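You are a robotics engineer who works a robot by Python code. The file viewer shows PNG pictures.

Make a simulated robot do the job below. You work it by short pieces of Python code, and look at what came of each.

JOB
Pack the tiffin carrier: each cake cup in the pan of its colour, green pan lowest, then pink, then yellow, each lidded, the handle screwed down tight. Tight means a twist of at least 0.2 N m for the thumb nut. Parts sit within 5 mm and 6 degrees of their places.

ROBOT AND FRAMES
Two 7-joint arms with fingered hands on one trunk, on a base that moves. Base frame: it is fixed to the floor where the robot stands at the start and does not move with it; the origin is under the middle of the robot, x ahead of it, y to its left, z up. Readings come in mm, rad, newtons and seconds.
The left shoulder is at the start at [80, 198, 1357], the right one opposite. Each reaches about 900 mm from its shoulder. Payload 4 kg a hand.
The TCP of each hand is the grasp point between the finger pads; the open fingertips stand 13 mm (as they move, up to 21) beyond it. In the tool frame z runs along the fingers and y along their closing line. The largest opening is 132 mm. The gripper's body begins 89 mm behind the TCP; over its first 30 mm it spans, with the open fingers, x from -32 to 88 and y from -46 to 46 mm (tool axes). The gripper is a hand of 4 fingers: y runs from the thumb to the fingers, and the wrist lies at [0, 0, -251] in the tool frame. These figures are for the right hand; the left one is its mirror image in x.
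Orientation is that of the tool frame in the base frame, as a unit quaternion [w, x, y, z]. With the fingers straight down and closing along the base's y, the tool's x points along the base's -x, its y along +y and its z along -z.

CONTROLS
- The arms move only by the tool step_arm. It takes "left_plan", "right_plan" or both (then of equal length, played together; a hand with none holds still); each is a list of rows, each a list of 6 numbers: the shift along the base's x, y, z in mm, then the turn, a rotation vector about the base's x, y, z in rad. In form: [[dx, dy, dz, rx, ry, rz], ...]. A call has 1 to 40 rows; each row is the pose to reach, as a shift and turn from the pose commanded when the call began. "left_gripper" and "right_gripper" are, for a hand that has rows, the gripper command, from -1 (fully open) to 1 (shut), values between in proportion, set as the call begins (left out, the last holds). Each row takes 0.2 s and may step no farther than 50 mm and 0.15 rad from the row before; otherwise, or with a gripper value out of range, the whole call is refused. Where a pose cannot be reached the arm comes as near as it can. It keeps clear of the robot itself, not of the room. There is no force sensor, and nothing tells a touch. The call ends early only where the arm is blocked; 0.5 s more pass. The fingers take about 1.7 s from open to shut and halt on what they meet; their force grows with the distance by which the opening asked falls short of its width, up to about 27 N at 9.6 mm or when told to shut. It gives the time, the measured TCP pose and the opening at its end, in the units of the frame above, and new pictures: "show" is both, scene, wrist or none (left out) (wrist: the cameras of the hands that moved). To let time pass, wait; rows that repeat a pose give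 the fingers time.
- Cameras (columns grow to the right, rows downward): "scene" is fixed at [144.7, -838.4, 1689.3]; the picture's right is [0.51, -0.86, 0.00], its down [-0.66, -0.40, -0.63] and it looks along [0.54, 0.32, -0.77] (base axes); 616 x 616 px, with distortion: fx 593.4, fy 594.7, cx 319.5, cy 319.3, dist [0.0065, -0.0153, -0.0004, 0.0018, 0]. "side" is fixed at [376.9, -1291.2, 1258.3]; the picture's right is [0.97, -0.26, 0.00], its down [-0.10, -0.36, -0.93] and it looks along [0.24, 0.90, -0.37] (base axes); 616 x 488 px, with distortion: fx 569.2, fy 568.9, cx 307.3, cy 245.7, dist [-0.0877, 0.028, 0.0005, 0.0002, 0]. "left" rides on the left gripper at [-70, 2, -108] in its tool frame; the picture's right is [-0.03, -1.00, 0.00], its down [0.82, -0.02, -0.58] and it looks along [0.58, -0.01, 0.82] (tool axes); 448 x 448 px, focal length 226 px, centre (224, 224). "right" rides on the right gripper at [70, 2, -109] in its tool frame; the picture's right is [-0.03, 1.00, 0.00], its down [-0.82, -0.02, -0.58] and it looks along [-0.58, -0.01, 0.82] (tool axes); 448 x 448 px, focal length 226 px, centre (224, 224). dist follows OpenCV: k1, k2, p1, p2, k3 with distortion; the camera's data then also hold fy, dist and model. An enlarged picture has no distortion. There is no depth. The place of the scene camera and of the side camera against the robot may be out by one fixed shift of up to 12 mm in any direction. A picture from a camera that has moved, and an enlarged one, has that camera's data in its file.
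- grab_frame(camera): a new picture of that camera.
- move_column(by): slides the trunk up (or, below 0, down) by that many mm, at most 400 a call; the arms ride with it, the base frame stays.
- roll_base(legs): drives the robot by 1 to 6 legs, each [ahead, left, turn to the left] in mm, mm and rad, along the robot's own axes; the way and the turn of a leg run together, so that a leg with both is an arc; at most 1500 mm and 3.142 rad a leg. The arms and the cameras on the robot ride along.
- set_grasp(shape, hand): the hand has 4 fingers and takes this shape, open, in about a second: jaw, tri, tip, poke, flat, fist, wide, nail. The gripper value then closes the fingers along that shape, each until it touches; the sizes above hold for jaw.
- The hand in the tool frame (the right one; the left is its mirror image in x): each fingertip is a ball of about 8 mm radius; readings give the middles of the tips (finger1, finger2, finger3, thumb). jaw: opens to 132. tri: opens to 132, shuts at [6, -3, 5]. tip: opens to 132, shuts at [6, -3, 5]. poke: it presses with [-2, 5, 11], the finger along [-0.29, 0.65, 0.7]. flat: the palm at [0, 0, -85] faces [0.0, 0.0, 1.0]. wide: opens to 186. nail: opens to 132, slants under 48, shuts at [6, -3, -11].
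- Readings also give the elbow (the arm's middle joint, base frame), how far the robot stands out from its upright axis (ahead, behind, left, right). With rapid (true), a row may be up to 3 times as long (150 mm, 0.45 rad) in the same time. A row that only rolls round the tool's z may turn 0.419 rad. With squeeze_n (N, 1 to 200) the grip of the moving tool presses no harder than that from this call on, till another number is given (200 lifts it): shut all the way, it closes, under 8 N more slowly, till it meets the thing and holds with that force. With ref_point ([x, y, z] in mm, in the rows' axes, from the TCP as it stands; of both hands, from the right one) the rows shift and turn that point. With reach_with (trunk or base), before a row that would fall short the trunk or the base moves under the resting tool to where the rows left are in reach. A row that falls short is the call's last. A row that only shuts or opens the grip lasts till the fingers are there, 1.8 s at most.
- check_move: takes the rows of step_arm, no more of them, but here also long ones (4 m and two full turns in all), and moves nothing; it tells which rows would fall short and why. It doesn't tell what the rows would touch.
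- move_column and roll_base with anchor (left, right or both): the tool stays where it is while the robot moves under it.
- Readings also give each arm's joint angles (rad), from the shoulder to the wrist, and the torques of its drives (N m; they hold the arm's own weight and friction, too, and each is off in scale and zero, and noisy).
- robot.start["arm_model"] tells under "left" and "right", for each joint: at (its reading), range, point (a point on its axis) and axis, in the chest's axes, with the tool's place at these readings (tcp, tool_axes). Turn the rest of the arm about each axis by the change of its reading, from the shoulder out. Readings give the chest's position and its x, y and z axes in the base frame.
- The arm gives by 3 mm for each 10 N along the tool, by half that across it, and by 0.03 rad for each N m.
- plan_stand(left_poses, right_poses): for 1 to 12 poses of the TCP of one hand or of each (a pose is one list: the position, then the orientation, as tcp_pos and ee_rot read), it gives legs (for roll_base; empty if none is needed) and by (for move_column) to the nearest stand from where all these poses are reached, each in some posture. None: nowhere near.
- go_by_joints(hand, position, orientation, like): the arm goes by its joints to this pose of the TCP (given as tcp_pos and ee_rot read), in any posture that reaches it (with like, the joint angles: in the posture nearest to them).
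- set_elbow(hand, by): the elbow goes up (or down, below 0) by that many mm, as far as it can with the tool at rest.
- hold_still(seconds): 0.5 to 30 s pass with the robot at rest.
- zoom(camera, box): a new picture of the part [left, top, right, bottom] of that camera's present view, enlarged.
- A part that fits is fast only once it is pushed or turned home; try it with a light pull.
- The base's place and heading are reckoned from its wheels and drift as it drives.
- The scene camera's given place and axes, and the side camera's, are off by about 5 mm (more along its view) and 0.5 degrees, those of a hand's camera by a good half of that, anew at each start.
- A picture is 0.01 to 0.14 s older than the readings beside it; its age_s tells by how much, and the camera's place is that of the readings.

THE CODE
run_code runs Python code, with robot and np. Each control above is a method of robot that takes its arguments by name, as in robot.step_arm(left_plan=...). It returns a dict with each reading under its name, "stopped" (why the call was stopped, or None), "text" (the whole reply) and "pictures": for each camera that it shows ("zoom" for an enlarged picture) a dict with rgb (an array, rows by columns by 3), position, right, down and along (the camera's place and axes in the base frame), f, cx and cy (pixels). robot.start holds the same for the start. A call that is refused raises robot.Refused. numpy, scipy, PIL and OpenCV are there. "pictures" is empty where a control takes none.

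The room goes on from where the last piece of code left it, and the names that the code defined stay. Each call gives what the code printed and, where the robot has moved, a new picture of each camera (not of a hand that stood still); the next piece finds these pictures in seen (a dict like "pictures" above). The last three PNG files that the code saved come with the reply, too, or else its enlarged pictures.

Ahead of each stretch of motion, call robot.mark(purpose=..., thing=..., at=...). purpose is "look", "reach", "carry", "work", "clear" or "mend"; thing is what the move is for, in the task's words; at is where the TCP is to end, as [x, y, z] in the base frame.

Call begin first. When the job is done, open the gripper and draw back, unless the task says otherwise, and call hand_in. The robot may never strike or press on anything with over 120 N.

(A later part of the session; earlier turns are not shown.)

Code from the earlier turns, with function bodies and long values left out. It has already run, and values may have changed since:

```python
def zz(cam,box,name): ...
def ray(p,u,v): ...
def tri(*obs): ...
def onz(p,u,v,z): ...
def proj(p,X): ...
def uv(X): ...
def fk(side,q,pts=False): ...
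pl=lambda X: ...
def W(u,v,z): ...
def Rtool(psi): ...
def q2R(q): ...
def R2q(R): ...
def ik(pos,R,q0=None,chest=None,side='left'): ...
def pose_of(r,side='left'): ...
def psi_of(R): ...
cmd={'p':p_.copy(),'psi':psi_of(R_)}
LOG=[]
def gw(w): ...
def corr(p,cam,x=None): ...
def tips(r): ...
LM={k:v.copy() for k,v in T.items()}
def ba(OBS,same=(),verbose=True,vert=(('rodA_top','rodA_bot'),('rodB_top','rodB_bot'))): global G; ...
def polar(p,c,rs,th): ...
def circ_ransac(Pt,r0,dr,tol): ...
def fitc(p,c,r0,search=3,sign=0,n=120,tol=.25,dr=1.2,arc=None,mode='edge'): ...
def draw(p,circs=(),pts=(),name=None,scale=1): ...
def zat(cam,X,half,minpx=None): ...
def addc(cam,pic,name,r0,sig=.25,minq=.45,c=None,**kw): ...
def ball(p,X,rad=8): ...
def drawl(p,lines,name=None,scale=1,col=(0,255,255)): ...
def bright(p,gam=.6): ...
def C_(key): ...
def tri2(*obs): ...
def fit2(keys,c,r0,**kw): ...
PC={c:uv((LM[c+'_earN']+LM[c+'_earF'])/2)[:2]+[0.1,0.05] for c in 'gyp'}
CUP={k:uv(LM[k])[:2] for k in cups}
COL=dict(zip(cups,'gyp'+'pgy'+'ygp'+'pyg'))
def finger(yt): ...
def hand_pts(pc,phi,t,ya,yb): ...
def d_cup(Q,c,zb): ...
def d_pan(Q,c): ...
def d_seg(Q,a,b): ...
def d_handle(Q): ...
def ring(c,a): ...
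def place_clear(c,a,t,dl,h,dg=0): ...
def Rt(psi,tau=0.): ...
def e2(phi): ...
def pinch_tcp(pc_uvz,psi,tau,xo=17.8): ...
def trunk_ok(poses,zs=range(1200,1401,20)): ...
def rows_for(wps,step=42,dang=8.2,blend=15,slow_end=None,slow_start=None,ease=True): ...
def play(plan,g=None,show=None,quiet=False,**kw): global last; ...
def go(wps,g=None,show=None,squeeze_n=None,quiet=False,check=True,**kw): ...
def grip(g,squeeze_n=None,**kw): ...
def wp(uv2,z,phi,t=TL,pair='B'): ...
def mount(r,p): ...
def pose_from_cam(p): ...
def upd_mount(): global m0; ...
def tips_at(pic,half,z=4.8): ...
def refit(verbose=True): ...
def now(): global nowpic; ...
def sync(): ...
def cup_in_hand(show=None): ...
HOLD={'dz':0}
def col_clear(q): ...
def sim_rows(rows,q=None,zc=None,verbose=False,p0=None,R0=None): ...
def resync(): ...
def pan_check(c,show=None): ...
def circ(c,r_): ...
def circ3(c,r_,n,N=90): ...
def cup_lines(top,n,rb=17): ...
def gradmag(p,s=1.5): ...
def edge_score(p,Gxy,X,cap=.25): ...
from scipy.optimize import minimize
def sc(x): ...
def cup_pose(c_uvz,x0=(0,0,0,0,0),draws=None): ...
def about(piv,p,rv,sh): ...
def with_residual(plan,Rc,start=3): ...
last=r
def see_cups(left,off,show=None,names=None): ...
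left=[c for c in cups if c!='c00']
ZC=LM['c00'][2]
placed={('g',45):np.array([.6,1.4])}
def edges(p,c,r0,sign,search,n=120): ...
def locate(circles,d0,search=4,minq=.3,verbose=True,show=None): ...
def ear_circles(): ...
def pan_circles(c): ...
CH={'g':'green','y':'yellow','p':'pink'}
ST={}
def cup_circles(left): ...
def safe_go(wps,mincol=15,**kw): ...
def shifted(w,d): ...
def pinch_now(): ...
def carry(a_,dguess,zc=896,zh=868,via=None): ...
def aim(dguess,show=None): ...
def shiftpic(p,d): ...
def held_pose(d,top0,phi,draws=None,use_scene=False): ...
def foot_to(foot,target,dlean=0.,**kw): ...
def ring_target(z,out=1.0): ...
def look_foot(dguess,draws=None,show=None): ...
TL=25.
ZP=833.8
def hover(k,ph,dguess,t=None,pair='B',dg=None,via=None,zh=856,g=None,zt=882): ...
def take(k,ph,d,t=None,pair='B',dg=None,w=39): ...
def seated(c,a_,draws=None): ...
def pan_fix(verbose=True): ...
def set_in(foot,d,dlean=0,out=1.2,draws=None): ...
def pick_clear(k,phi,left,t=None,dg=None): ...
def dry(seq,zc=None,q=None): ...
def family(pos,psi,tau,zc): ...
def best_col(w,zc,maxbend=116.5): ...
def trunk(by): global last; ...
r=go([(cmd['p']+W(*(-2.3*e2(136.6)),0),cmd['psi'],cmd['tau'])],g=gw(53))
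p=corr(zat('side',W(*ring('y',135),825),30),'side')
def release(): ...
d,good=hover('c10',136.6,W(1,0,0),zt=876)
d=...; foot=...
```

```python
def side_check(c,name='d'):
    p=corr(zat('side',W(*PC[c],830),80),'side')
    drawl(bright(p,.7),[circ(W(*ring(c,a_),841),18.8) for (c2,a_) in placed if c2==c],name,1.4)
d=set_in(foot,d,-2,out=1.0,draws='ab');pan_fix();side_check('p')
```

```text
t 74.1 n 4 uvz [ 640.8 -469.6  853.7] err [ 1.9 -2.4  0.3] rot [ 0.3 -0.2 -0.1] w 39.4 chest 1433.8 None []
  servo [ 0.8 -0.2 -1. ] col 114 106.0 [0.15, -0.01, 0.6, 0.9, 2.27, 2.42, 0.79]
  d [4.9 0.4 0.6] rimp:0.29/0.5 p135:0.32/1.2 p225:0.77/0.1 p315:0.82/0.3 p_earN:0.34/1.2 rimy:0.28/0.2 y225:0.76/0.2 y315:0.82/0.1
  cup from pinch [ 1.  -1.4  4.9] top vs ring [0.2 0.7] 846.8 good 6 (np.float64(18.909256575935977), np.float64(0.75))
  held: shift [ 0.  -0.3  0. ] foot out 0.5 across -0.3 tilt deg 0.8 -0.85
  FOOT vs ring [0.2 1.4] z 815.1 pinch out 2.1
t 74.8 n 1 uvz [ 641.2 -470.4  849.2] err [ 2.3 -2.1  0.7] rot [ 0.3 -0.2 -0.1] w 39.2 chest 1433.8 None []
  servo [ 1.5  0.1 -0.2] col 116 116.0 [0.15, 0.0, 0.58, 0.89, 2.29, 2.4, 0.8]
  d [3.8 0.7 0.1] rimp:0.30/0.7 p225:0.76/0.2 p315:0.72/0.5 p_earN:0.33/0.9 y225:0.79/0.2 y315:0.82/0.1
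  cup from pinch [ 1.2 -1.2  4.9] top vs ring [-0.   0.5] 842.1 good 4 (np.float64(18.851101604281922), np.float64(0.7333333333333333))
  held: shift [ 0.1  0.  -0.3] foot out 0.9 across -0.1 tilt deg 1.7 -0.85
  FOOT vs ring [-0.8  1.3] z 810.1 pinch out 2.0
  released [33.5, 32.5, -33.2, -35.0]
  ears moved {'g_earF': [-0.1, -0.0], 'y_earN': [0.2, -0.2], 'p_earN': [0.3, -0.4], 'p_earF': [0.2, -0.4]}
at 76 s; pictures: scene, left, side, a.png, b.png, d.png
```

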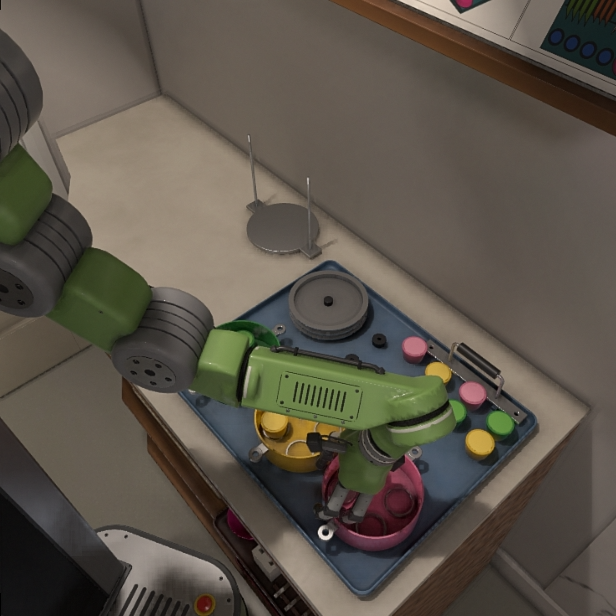

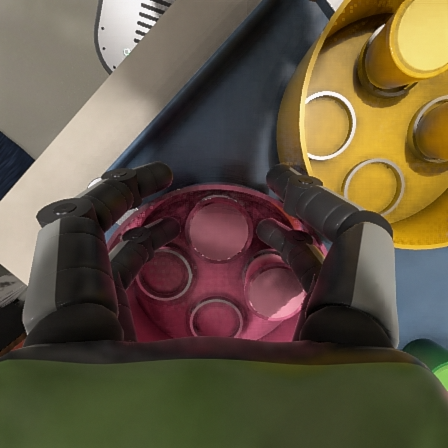

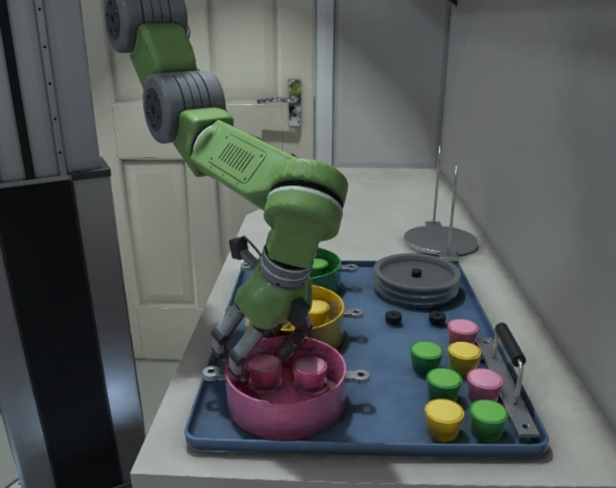

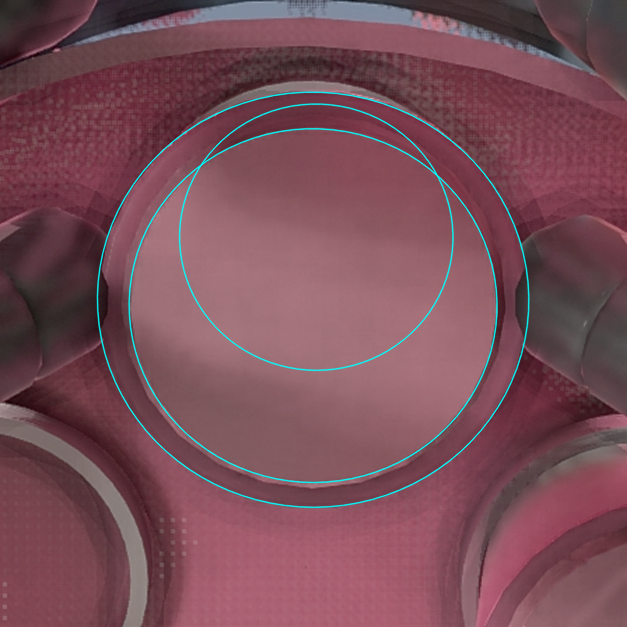

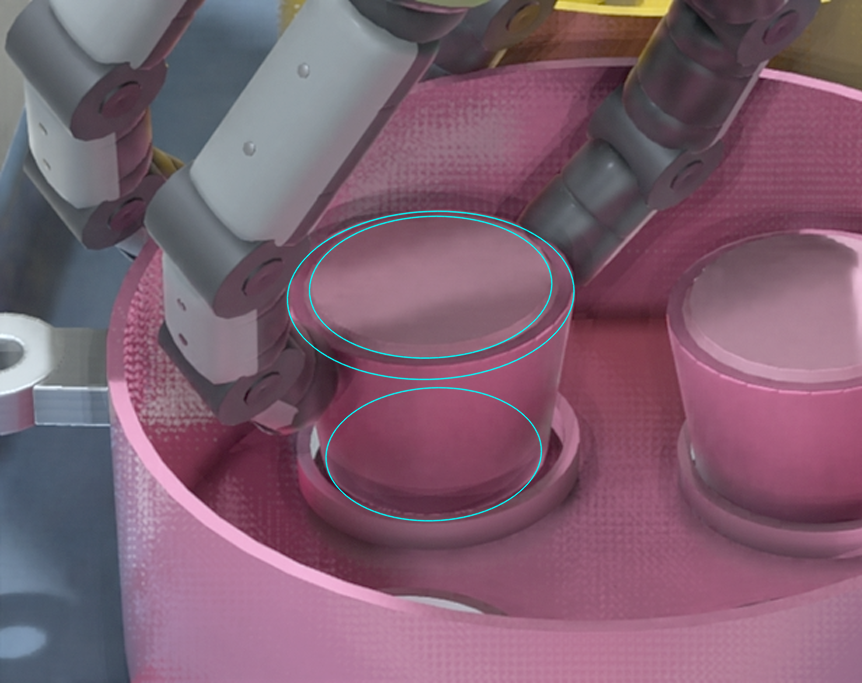

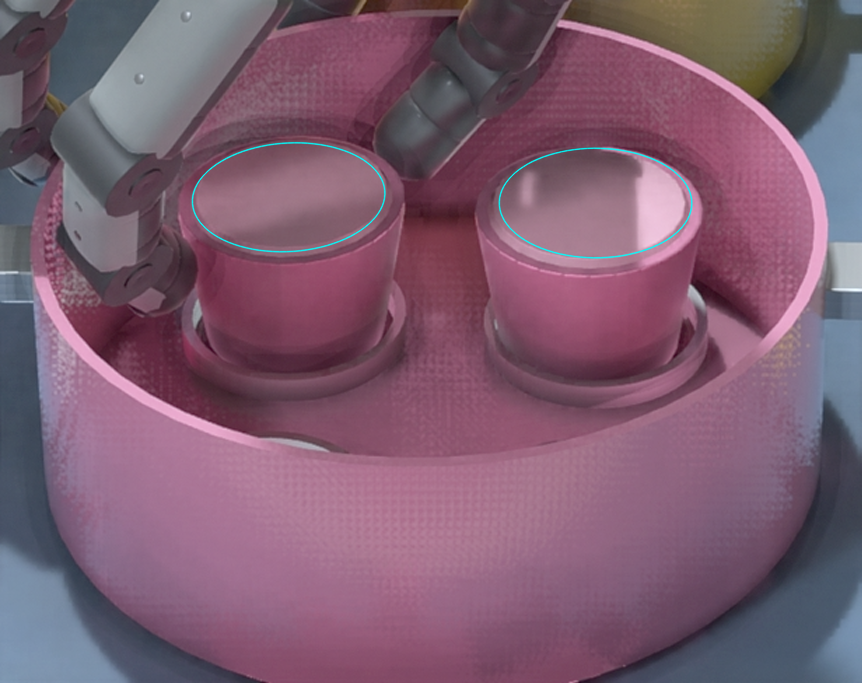

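```python
def pan_update():
    o=pan_fix()
    for c in 'gyp':
        m=[o[e] for e in (c+'_earN',c+'_earF') if e in o]
        if len(m)==2:
            for e in (c+'_earN',c+'_earF'): LM[e]=LM[e]+W(*o[e],0)
            PC[c]=PC[c]+np.mean(m,0)
pan_update()
print(pick_clear('c11',136.6,left,17))
d,good=hover('c11',136.6,W(1,0,0.5),t=17,zt=878)
if good>=2:
    take('c11',136.6,d,t=17)
    carry(135,W(3.5,-5,0),zc=893)
    d,foot,sw=look_foot(W(3.5,-5,0),'ab','c')
```

```text
ears moved {'g_earF': [-0.1, -0.0], 'y_earN': [0.1, -0.2], 'p_earN': [0.3, -0.4], 'p_earF': [0.2, -0.4]}
6.3
t 78.6 n 11 uvz [ 856.3 -415.6  866.3] err [-0.7  0.2  1.2] rot [ 0.4 -0.4 -0.2] w 52.5 chest 1433.5 None []
  servo [-0.3  1.1  0.2] col 210 104.0 [0.53, 0.58, 0.23, 0.56, 2.39, 2.03, 0.65]
  d [ 0.5 -0.5  0.3] c02:0.46/0.5 c11:0.71/0.3 c12:0.71/0.8 c21:0.84/0.2 c22:0.72/0.2 p_earF:0.50/0.4
t 79.7 n 3 uvz [ 858.6 -418.3  843.6] err [ 1.  -3.   0.5] rot [ 0.2 -0.3 -0. ] w 52.5 chest 1433.5 None []
  servo [-1.6 -1.4  1. ] col 225 215.0 [0.53, 0.7, 0.09, 0.48, 2.46, 1.88, 0.74]
t 80.8 n 1 uvz [ 858.6 -418.4  843.8] err [ 2.7 -1.7 -0.4] rot [ 0.2 -0.3 -0. ] w 37.6 chest 1433.6 None []
  pinch z 835.1 cup from pinch [ 1.  -1.3  3.4] cup moved [-2.  -1.3] (np.float64(18.873451965677667), np.float64(0.775))
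t 84.3 n 15 uvz [ 631.6 -138.9  875.4] err [ 1.6 -1.4 -2.2] rot [ 0.2 -0.3 -0. ] w 38.3 chest 1432.8 None []
  servo [ 1.4 -0.9 -1.4] col 36 20.0 [1.11, -0.83, 0.96, 1.42, 2.16, 2.18, -0.04]
  d [ 3.3 -4.4 -0.1] rimg:0.42/0.1 g135:0.55/0.2 g225:0.57/0.2 g315:1.00/0.1 g_earN:0.32/0.8
  cup from pinch [ 1.5 -1.2  3.4] top vs ring [0.4 0.8] 869.9 good 4 (np.float64(18.676400485513593), np.float64(0.85))
  held: shift [-0.5  0.1 -0.6] foot out 1.4 across 0.6 tilt deg 2.4 -0.86
  FOOT vs ring [-0.8  0.9] z 837.6 pinch out 2.1
at 84 s; pictures: scene, left, side, c.png, a.png, b.png
```

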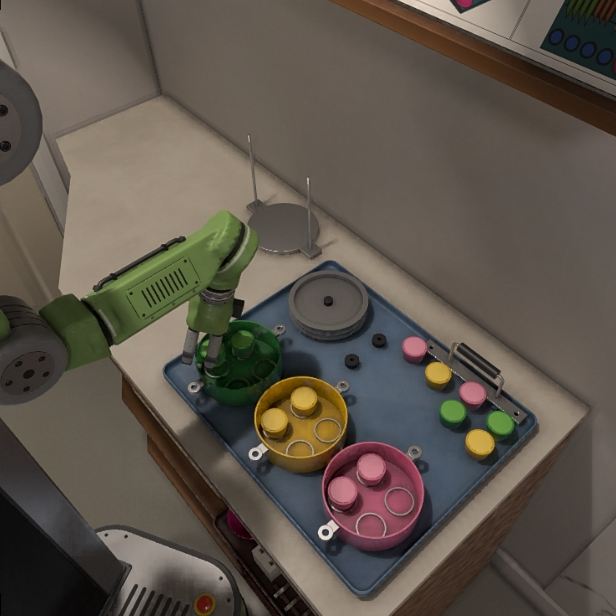

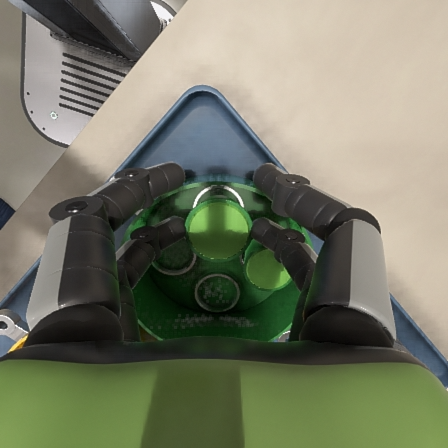

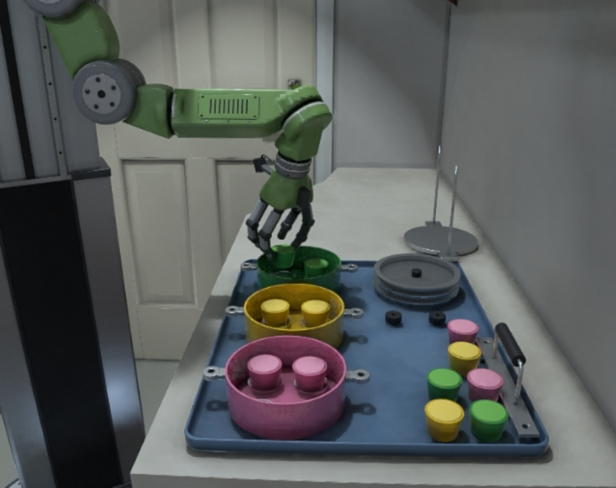

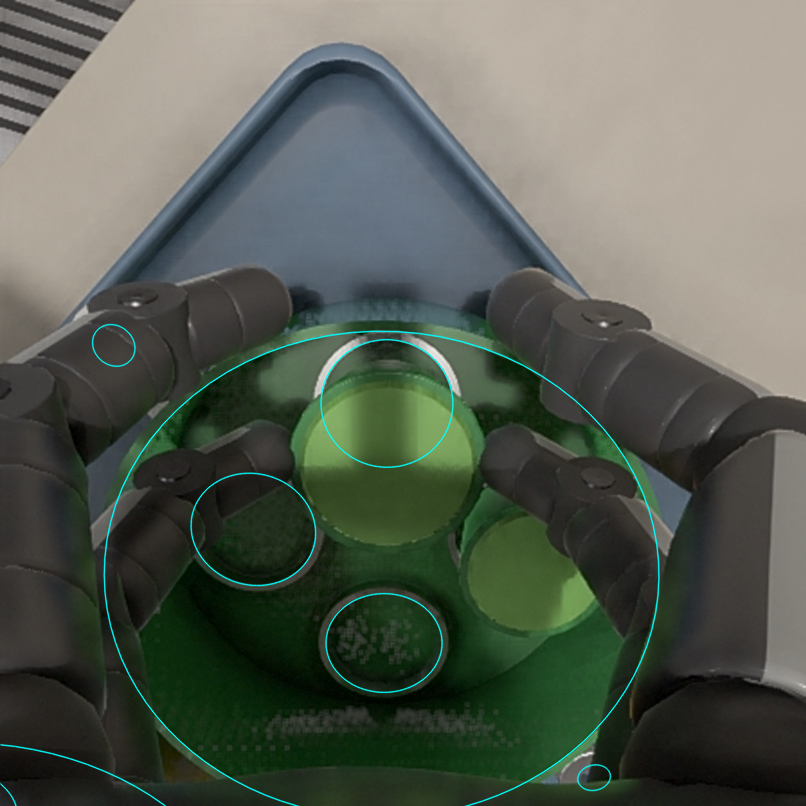

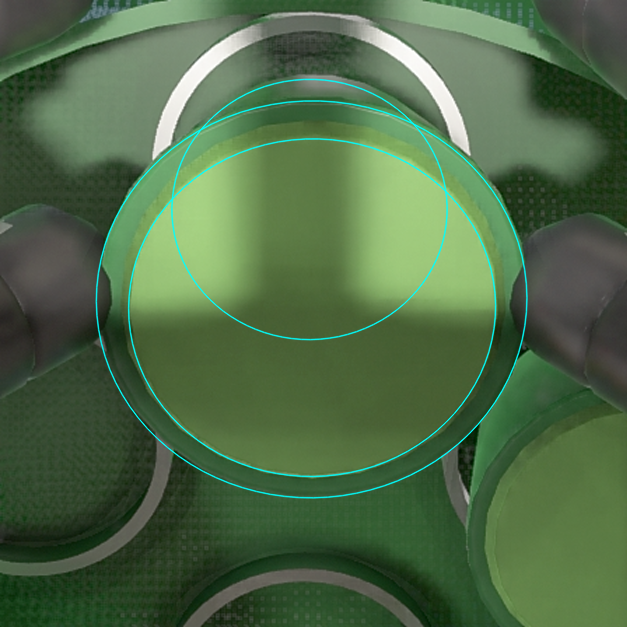

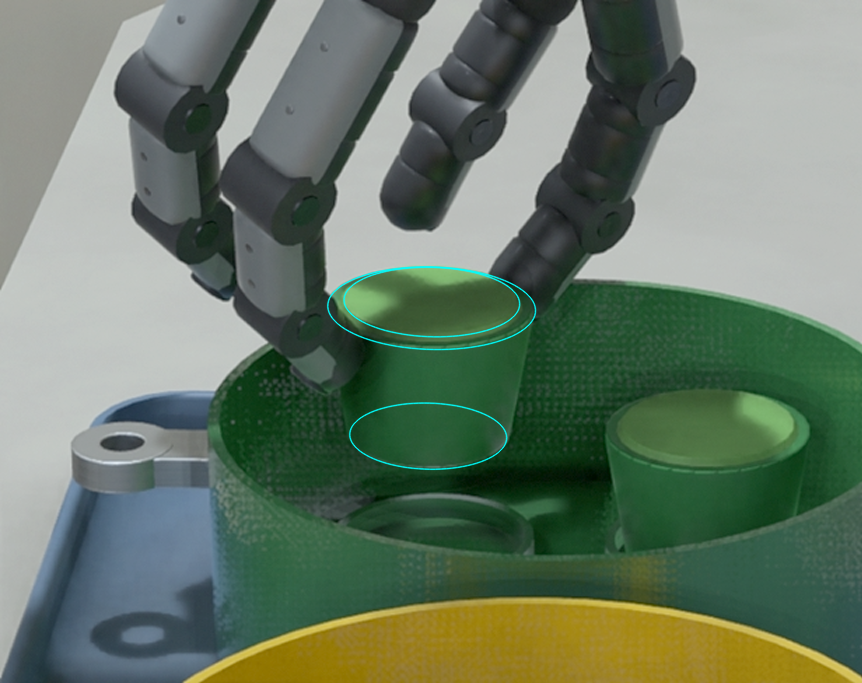

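```python
d=set_in(foot,d,0,out=1.0,draws='ab');pan_update();side_check('g')
print(left)
for k,t in (('c21',25),('c21',22),('c31',24)):
    print(k,t,[(f,pick_clear(k,f,left,t)) for f in (136.6,160,180,200,215,226.6,240)])
for zc in (1433,1400,1370):
    print(zc);dry([('c21',226.6,225,23,'B')],zc)
```

```text
t 85.4 n 3 uvz [ 630.5 -137.9  854.5] err [-0.9  0.6  0.6] rot [ 0.2 -0.3 -0. ] w 38.5 chest 1432.8 None []
  servo [-0.3  0.4  0.6] col 38 37.0 [1.11, -0.79, 0.9, 1.4, 2.2, 2.1, 0.02]
  d [ 2.7 -5.1  1.6] rimg:0.33/0.3 g135:0.53/0.4 g225:0.70/0.1 g315:1.00/0.1 g_earN:0.31/1.2
  cup from pinch [ 1.5 -1.3  3.4] top vs ring [-0.4  0.1] 849.9 good 4 (np.float64(18.670304011273355), np.float64(0.875))
  held: shift [-0.4 -0.  -0.4] foot out 1.6 across -0.3 tilt deg 2.8 -0.86
  FOOT vs ring [-1.   1.2] z 817.9 pinch out 2.4
t 86.0 n 1 uvz [ 630.5 -139.1  848.5] err [-1.1 -0.4  0.7] rot [ 0.2 -0.3 -0. ] w 38.5 chest 1432.8 None []
  servo [-2.4  1.4  0.5] col 39 39.0 [1.11, -0.77, 0.88, 1.38, 2.22, 2.08, 0.04]
  d [ 5.5 -5.9  1.2] rimg:0.32/0.2 g135:0.40/0.1 g225:0.72/0.2 g315:1.00/0.1
  cup from pinch [ 1.5 -1.3  3.4] top vs ring [0.4 0.2] 843.2 good 4 (np.float64(18.656653883245152), np.float64(0.85))
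  held: shift [-0.3  0.4 -0.4] foot out 1.9 across 0.6 tilt deg 3.5 -0.84
  FOOT vs ring [-1.5  0.5] z 811.1 pinch out 1.8
  released [33.2, 33.2, -32.8, -33.5]
  ears moved {'g_earN': [0.1, 0.1], 'g_earF': [-0.1, -0.0], 'y_earN': [0.1, -0.1], 'y_earF': [-0.1, -0.0], 'p_earN': [-0.0, 0.1], 'p_earF': [-0.0, -0.1]}
['c02', 'c12', 'c21', 'c22', 'c31', 'c32']
c21 25 [(136.6, 4.9), (160, -2.0), (180, -1.1), (200, 2.9), (215, 2.4), (226.6, 2.4), (240, -3.3)]
c21 22 [(136.6, 5.5), (160, -1.7), (180, -1.1), (200, 1.3), (215, 0.7), (226.6, 0.7), (240, -3.0)]
c31 24 [(136.6, 1.8), (160, -0.4), (180, -2.3), (200, 4.1), (215, 12.1), (226.6, 4.6), (240, -3.5)]
1433
c21 225 clear 1.2 [(16, {'col': 27.0, 'err': 26.6, 'speed': 1.74, 'q6': 2.59, 'elbow': 1147.0}, np.float64(2.3)), (14, {'col': 64.0, 'err': 20.4, 'speed': 1.18, 'q6': 2.86, 'elbow': 1099.0}, np.float64(1.3))]
1400
c21 225 clear 1.2 [(16, {'col': 22.0, 'err': 12.0, 'speed': 1.4, 'q6': 2.79, 'elbow': 1120.0}, np.float64(2.2)), (14, {'col': 46.0, 'err': 6.0, 'speed': 1.46, 'q6': 2.86, 'elbow': 1080.0}, np.float64(1.2))]
1370
c21 225 clear 1.2 [(16, {'col': 16.0, 'err': 0.0, 'speed': 1.5, 'q6': 2.86, 'elbow': 1105.0}, np.float64(2.2)), (14, {'col': 36.0, 'err': 0.0, 'speed': 1.0, 'q6': 2.86, 'elbow': 1078.0}, np.float64(1.2))]
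at 87 s; pictures: scene, left, side, a.png, b.png, d.png
```

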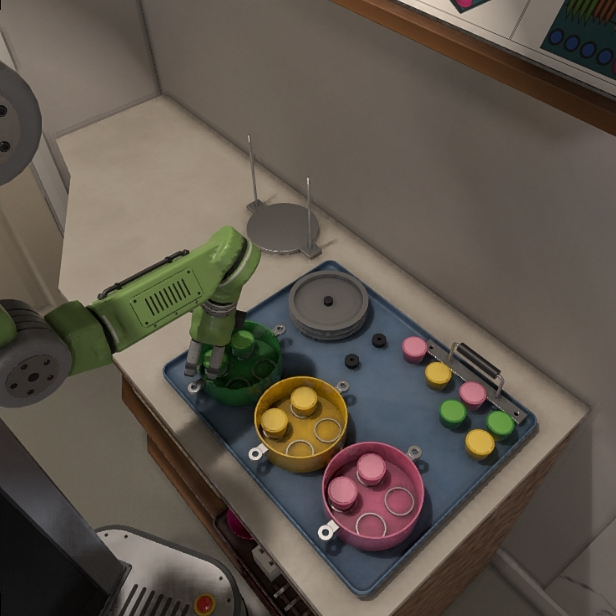

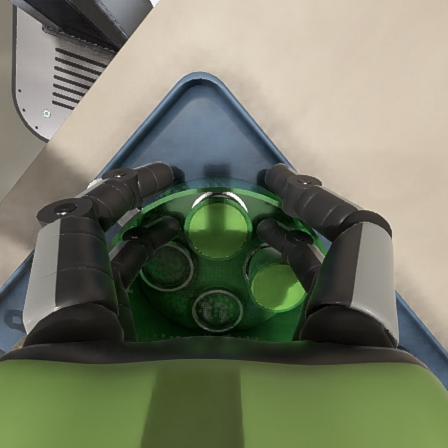

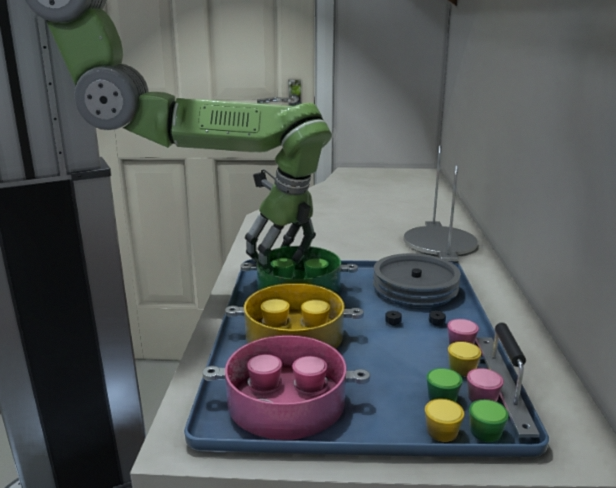

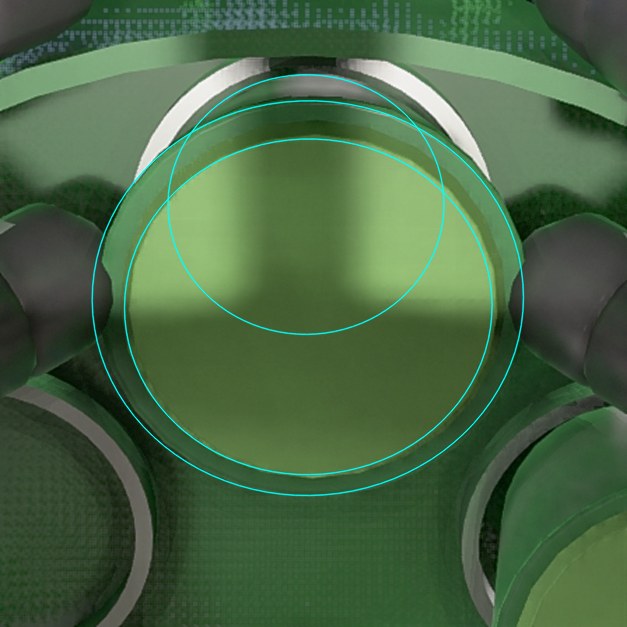

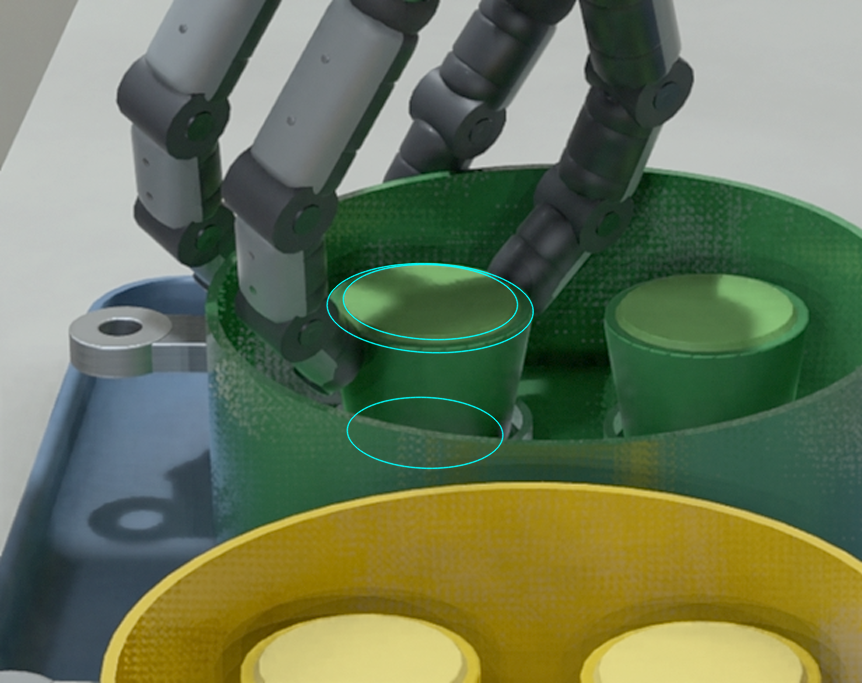

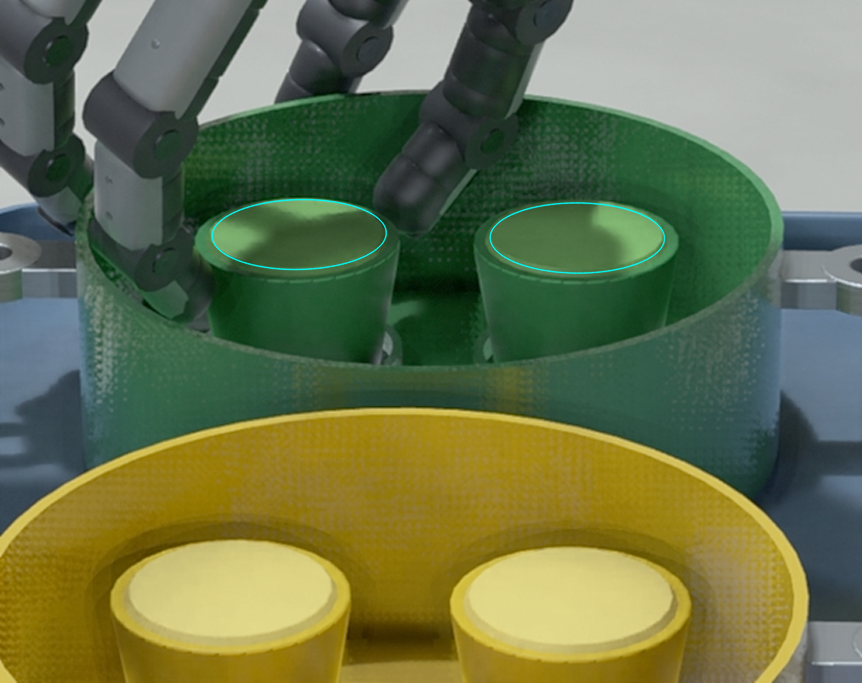

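```python
for k in ('c31','c32','c02'):
    lf=[c for c in left if c not in {'c31':[],'c32':['c31'],'c02':['c31','c32']}[k]]
    print(k,[(f,pick_clear(k,f,lf)) for f in (270,280,290,300,310,316.6,325,340)])
dry([('c31',316.6,315,25,'A'),('c32',285,315,25,'A'),('c02',316.6,315,18,'A')]);
```

```text
c31 [(270, -15.5), (280, -14.4), (290, -10.5), (300, -5.0), (310, 0.7), (316.6, 2.4), (325, 2.4), (340, -2.0)]
c32 [(270, 6.9), (280, -1.6), (290, -8.8), (300, -6.7), (310, -2.7), (316.6, 1.4), (325, -3.0), (340, -7.9)]
c02 [(270, 9.6), (280, 4.9), (290, 2.6), (300, 2.4), (310, 2.4), (316.6, 2.4), (325, 3.5), (340, -0.3)]
c31 315 clear 2.4 [(17, {'col': 15.0, 'err': 0.0, 'speed': 0.63, 'q6': 2.25, 'elbow': 1134.0}, np.float64(1.2)), (11, {'col': 17.0, 'err': 0.0, 'speed': 1.43, 'q6': 1.55, 'elbow': 1105.0}, np.float64(0.9))]
c32 315 clear -5.3 [(12, {'col': 43.0, 'err': 42.2, 'speed': 1.83, 'q6': 1.65, 'elbow': 1099.0}, np.float64(0.5)), (15, {'col': 57.0, 'err': 38.2, 'speed': 0.99, 'q6': 1.9, 'elbow': 1094.0}, np.float64(0.1))]
c02 315 clear -1.7 [(12, {'col': 63.0, 'err': 18.9, 'speed': 0.74, 'q6': 1.85, 'elbow': 1093.0}, np.float64(0.6)), (12, {'col': 140.0, 'err': 0.0, 'speed': 0.56, 'q6': 1.84, 'elbow': 1099.0}, np.float64(1.2))]
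at 87 s; pictures: none, as the robot has not moved
```

```python
DG=2.3
d,good=hover('c31',316.6,W(-1,2,1),pair='A',zt=880)
locate(cup_circles(left)+ear_circles(),d,show='c');print(uv(pinch_now()+d)[:2]-CUP['c31'])
```

```text
t 91.2 n 18 uvz [ 889.9 -573.3  865.7] err [ 2.3 -2.2 -1. ] rot [ 0.5 -0.4  0.2] w 51.6 chest 1432.1 None []
  servo [ 3.  -0.3 -2.5] col 163 16.0 [0.36, 0.26, 0.34, 0.9, 2.82, 1.25, 1.14]
  d [0.8 1.7 1.7] c21:0.98/0.1 c22:1.00/0.1 c31:0.82/0.2 c32:0.46/0.2
  d [0.9 1.7 1.7] c21:0.99/0.1 c22:0.99/0.1 c31:0.88/0.2 c32:0.45/0.3
[ 6.5 -2.1]
at 91 s; pictures: scene, left, side, c.png
```

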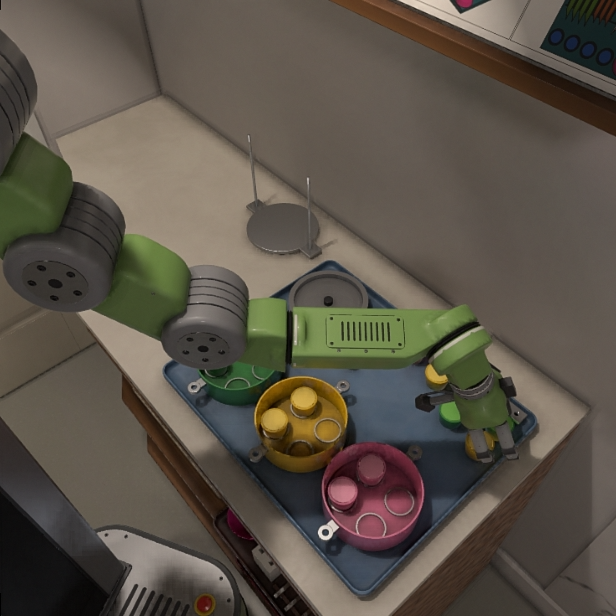

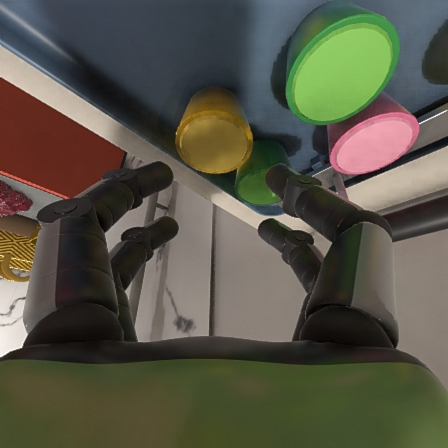

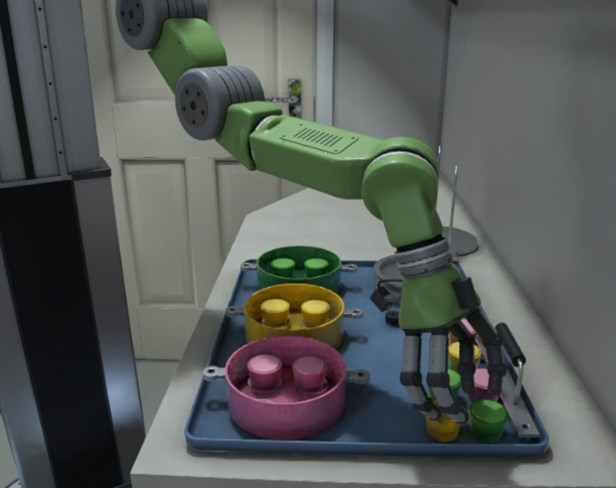

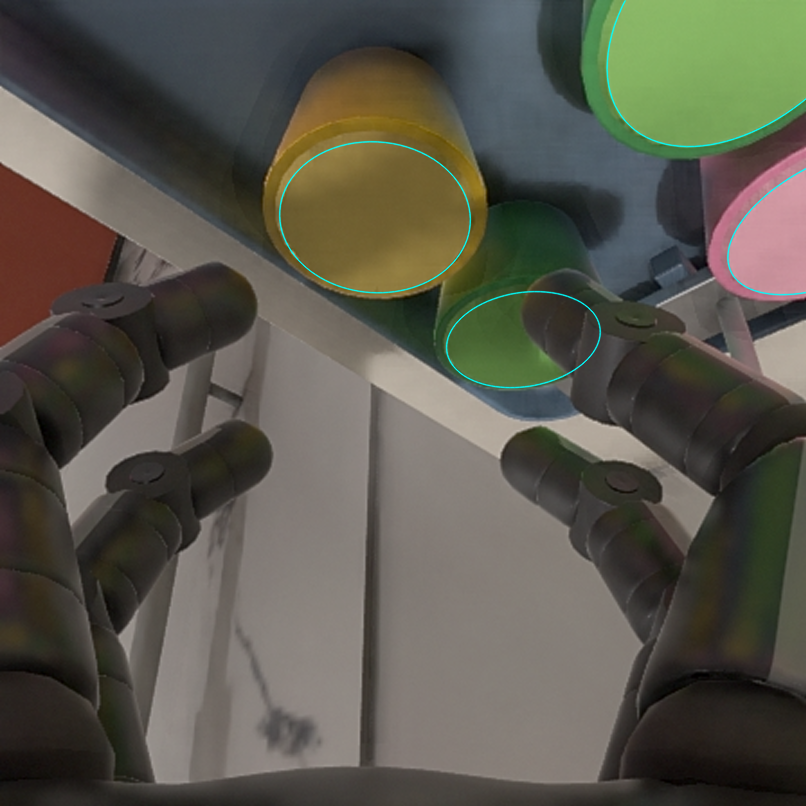

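```python
def take(k,ph,d,t=None,pair='B',dg=None,w=39):
    t=TL if t is None else t;dg=DG if dg is None else dg;c=CUP[k]+dg*e2(ph)
    safe_go([shifted(wp(c,z,ph,t,pair),d) for z in (ZP+13,ZP)],step=9,blend=4)
    grip(gw(w));sync()
    pc_=pinch_now()+d;HOLD['dz']=ZC-pc_[2];o,pc2=cup_in_hand()
    print('  pinch z',pc_[2].round(1),'cup from pinch',uv(o[0]-pc2),'cup moved',uv(o[0]+d-LM[k])[:2],o[1:])
    ST.update(k=k,t=t,pair=pair,ph=ph);left.remove(k)
take('c31',316.6,d,pair='A')
carry(315,W(3,-1,0),zc=893)
d,foot,sw=look_foot(W(3,-1,0),'ab','c')
```

```text
t 92.2 n 3 uvz [ 885.4 -573.3  845.5] err [-0.4 -2.5  1.7] rot [ 0.5 -0.4  0.2] w 51.6 chest 1432.1 None []
  servo [-1.3 -0.6  0.7] col 166 163.0 [0.36, 0.28, 0.3, 0.87, 2.84, 1.18, 1.17]
t 93.3 n 1 uvz [ 885.3 -573.1  845.4] err [ 0.9 -1.6  0.9] rot [ 0.5 -0.4  0.2] w 34.7 chest 1432.1 None []
  pinch z 834.5 cup from pinch [-0.9  0.1  3.9] cup moved [-0.5 -1.9] (np.float64(18.899011523473746), np.float64(0.825))
t 96.3 n 13 uvz [ 725.4 -388.9  880.5] err [ 0.8 -0.4  0.8] rot [ 0.5 -0.4  0.2] w 38.8 chest 1432.7 None []
  servo [0.1 0.4 0.8] col 18 15.0 [0.54, -0.64, 0.56, 1.7, 2.83, 1.43, 0.89]
Traceback (most recent call last):
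  File "code47", line 10, in look_foot
    d,good=aim(dguess,show);top,foot,sw=held_pose(d,ST['top'],ST['ph2'],draws)
           ~~~^^^^^^^^^^^^^
  File "code44", line 30, in aim
    d,good=locate(pan_circles(c)+ear_circles()+[x for o_ in 'gyp' if o_!=c for x in pan_circles(o_)]+cup_circles(left),dguess,show=show)
           ~~~~~~^^^^^^^^^^^^^^^^^^^^^^^^^^^^^^^^^^^^^^^^^^^^^^^^^^^^^^^^^^^^^^^^^^^^^^^^^^^^^^^^^^^^^^^^^^^^^^^^^^^^^^^^^^^^^^^^^^^^^^^
  File "code43", line 18, in locate
    if nm not in pics: pics[nm]=corr(zat('left',c0,r0*1.35+6),'left')
                                     ~~~^^^^^^^^^^^^^^^^^^^^^
  File "code17", line 51, in zat
    return robot.zoom(camera=cam,box=[float(u_-s),float(v_-sv),float(u_+s),float(v_+sv)])['pictures']['zoom']
           ~~~~~~~~~~^^^^^^^^^^^^^^^^^^^^^^^^^^^^^^^^^^^^^^^^^^^^^^^^^^^^^^^^^^^^^^^^^^^^
Refused: -55.91648110989149 is not a number from 0 to 448
at 96 s; pictures: scene, left, side, 931_zoom.png
```

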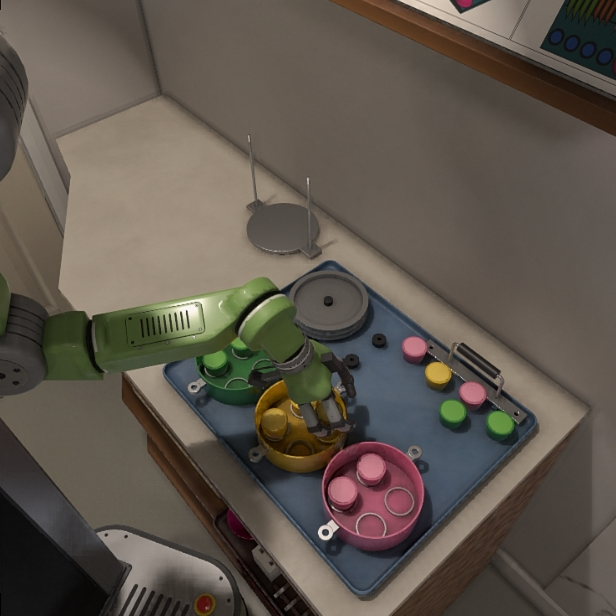

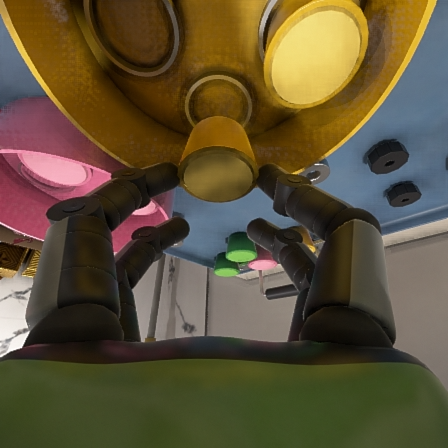

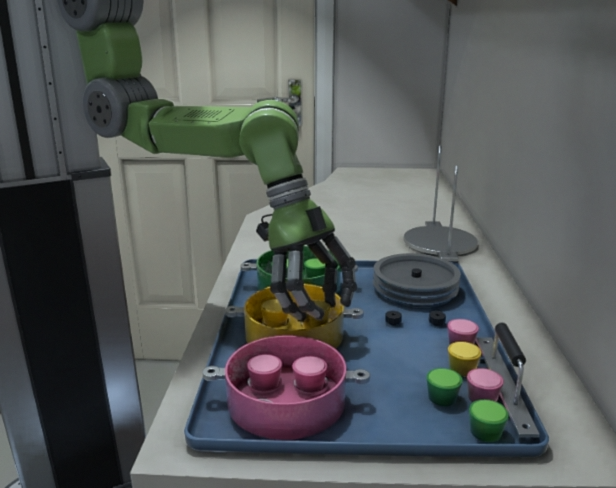

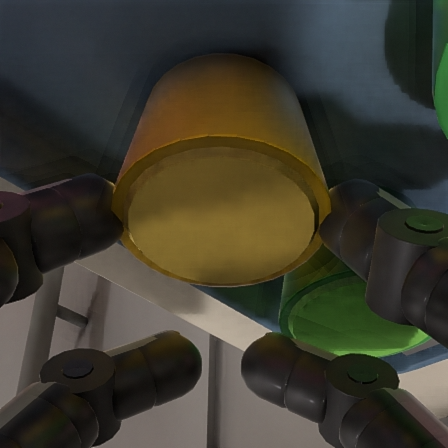

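```python
def zat(cam,X,half,minpx=None):
    full=robot.grab_frame(camera=cam)['pictures'][cam];p=corr(full,cam);h,w=full['rgb'].shape[:2]
    u_,v_=proj(p,X)[0];s=half*p['f']/((X-p['position'])@p['along']);s=min(max(s,w/12),w/2-.01);sv=s*h/w
    u_=np.clip(u_,s+.001,w-s-.001);v_=np.clip(v_,sv+.001,h-sv-.001)
    return robot.zoom(camera=cam,box=[float(u_-s),float(v_-sv),float(u_+s),float(v_+sv)])['pictures']['zoom']
for r_ in LOG[-2:]: print(r_['left_gripper_width'],r_['left_fingertips'])
d,foot,sw=look_foot(W(3,-1,0),'ab')
pic=corr(robot.zoom(camera='left',box=[60,0,388,328])['pictures']['zoom'],'left');draw(bright(shiftpic(pic,d),.7),[(c,r0) for nm,c,r0,s in pan_circles('y')],name='c',scale=1.8);
```

```text
34.7 [[-17.8, 28.0, 4.8], [18.2, 13.2, 0.8], [18.8, -12.6, 2.3], [-17.9, -27.0, 4.4]]
38.8 [[-17.5, 28.9, 5.1], [17.6, 26.6, 5.1], [16.9, -26.1, 5.1], [-18.2, -27.6, 6.0]]
  d [ 3.3 -0.6  0.7] rimy:0.36/0.1 y225:0.68/0.1 y315:0.77/0.1 y_earF:0.69/0.5 p_earF:0.39/0.7 rimp:0.20/0.7 c21:0.72/0.1 c22:0.75/0.3 c32:0.68/0.5
  cup from pinch [-1.6  0.5  3.9] top vs ring [ 1.4 -1. ] 873.5 good 5 (np.float64(18.911415215991887), np.float64(0.725))
  held: shift [ 1.1  0.1 -1.2] foot out 1.5 across 0.4 tilt deg 2.7 -0.8
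  FOOT vs ring [ 3.5 -2.4] z 840.7 pinch out 3.2
at 96 s; pictures: a.png, b.png, c.png
```

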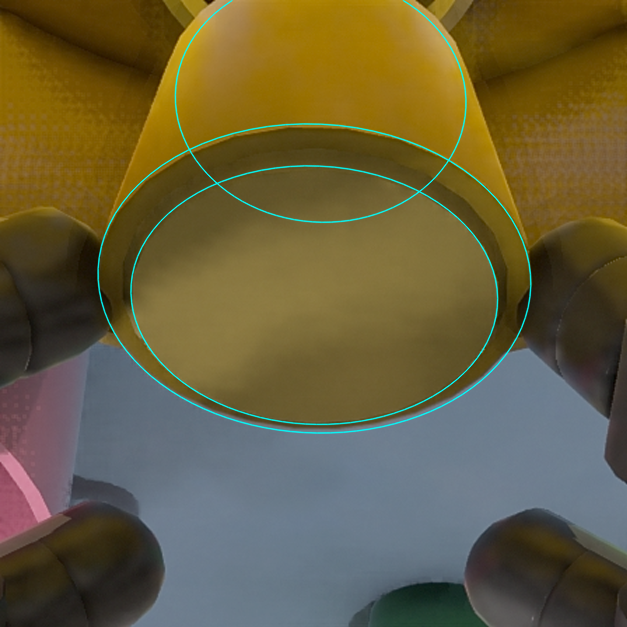

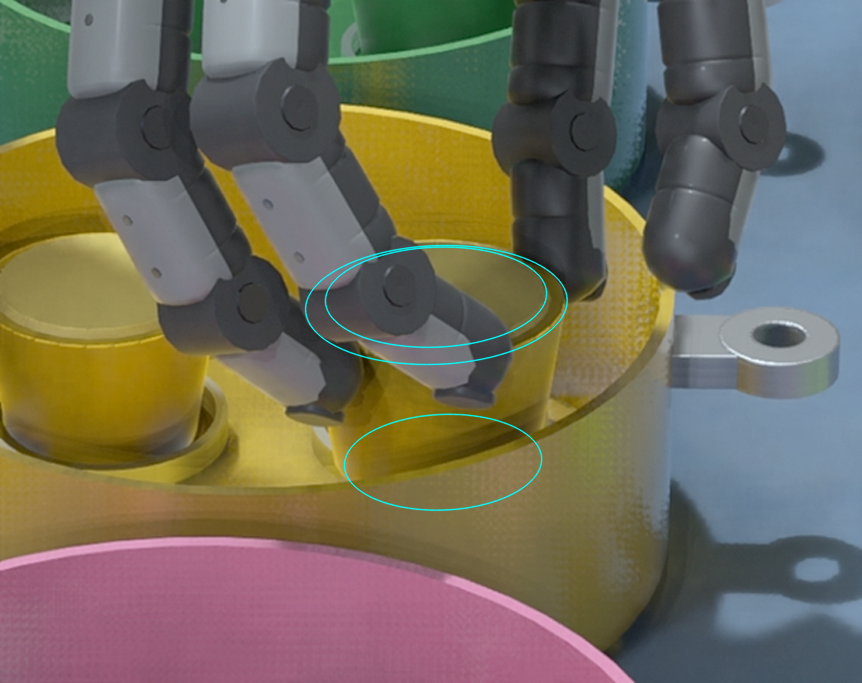

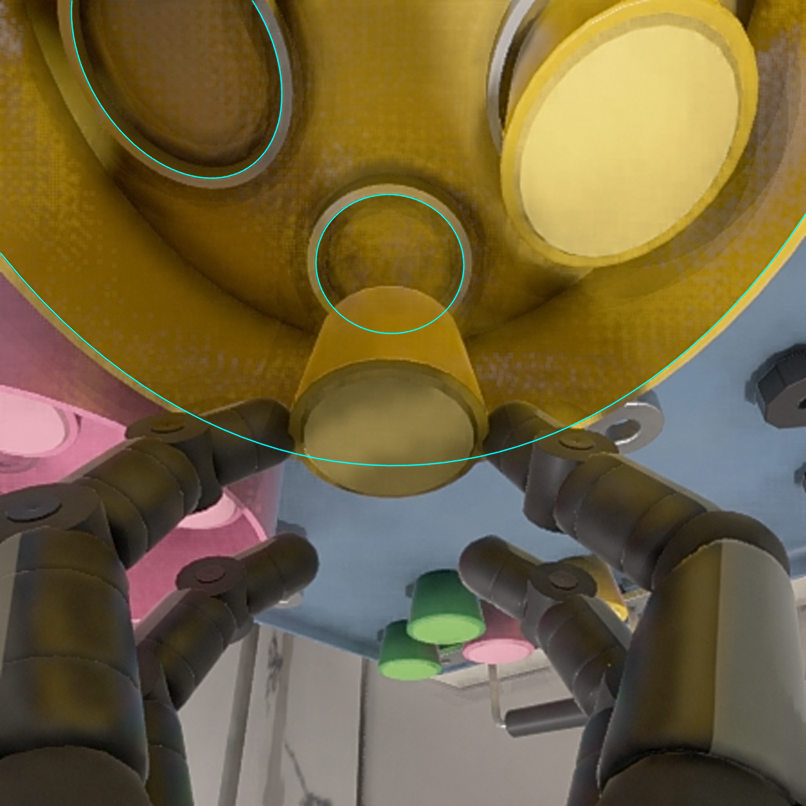

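```python
def held_pose(d,top0,phi,draws=None,use_scene=False):
    A_=cmd['tau']<0
    ph_=shiftpic(corr(zat('left',top0-d-[0,0,12*A_],38 if A_ else 32),'left'),d);sd=corr(zat('side',top0-[0,0,10],30),'side')
    ps=[ph_,sd]+([corr(zat('scene',top0-[0,0,10],30),'scene')] if use_scene else [])
    e=W(*e2(phi),0);y=np.cross([0,0,1],e)
    def model(x):
        n=np.array([0,0,1.])-e*x[3]/31.7-y*x[4]/31.7;n/=np.linalg.norm(n)
        return top0+e*x[0]+y*x[1]+[0,0,x[2]],n
    def sil(p,top,n):
        v=top-p['position'];s=np.cross(v,n);s/=np.linalg.norm(s);t=np.linspace(.25,.9,25)[:,None]
        return [top-n*(1.4+30.3*t)+sg*s*(22.1-5.0*t) for sg in (1,-1)]
    def footarc(p,top,n,half):
        c=top-31.4*n;v=p['position']-c;v-=n*(v@n);v/=np.linalg.norm(v);s=np.cross(n,v);th=np.radians(np.linspace(-half,half,40))
        return c+16.9*(np.outer(np.cos(th),v)+np.outer(np.sin(th),s))
    x=np.zeros(5);x[3]=1.
    for s_ in (3.,1.5):
        Gs=[gradmag(p,s_) for p in ps]
        def sc(x):
            top,n=model(x);L=cup_lines(top,n);tot=1.5*edge_score(ps[0],Gs[0],L[0],.15)+1.5*edge_score(ps[0],Gs[0],L[1],.15)
            if A_: tot+=1.5*edge_score(ps[0],Gs[0],footarc(ps[0],top,n,65),.15)
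            for p,g in zip(ps[1:],Gs[1:]):
                tot+=(.4 if A_ else 1)*(edge_score(p,g,L[0],.15)+.5*edge_score(p,g,L[1],.15)+.5*edge_score(p,g,footarc(p,top,n,85),.15)+.4*sum(edge_score(p,g,l,.15) for l in sil(p,top,n)))
            return -tot+2e-3*(x[1]**2+x[4]**2)+3e-4*x[0]**2+2e-3*x[2]**2
        st=[x+np.array([0,0,dz,dt,0]) for dz in (0,-1) for dt in (-2,0,2)] if s_>2 else [x]
        b=min((minimize(sc,s,method='Nelder-Mead',options=dict(xatol=.03,fatol=1e-4,initial_simplex=s+np.vstack([np.zeros(5),np.eye(5)*.7]))) for s in st),key=lambda s:s.fun);x=b.x
    top,n=model(x)
    if draws:
        for p,nm in zip(ps,draws): drawl(bright(p,.7),cup_lines(top,n),nm,1.4)
    print('  held: shift',x[:3].round(1),'foot out',x[3].round(1),'across',x[4].round(1),'tilt deg',np.degrees(x[3]/31.7).round(1),round(b.fun,2))
    return top,top-31.7*n,np.degrees(x[3]/31.7)
d,foot,sw=look_foot(d,'ab')
```

```text
d [ 3.3 -0.6  0.7] rimy:0.37/0.1 y225:0.68/0.1 y315:0.80/0.1 y_earF:0.70/0.6 p_earF:0.46/0.3 rimp:0.19/0.7 c21:0.78/0.2 c22:0.73/0.2 c32:0.72/0.5
  cup from pinch [-1.4  0.5  3.9] top vs ring [ 1.5 -1. ] 873.6 good 7 (np.float64(18.767561090130823), np.float64(0.7166666666666667))
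  held: shift [ 0.9 -0.1 -1. ] foot out 0.8 across 0.5 tilt deg 1.5 -0.81
  FOOT vs ring [ 3. -2.] z 840.9 pinch out 3.2
at 96 s; pictures: a.png, b.png
```

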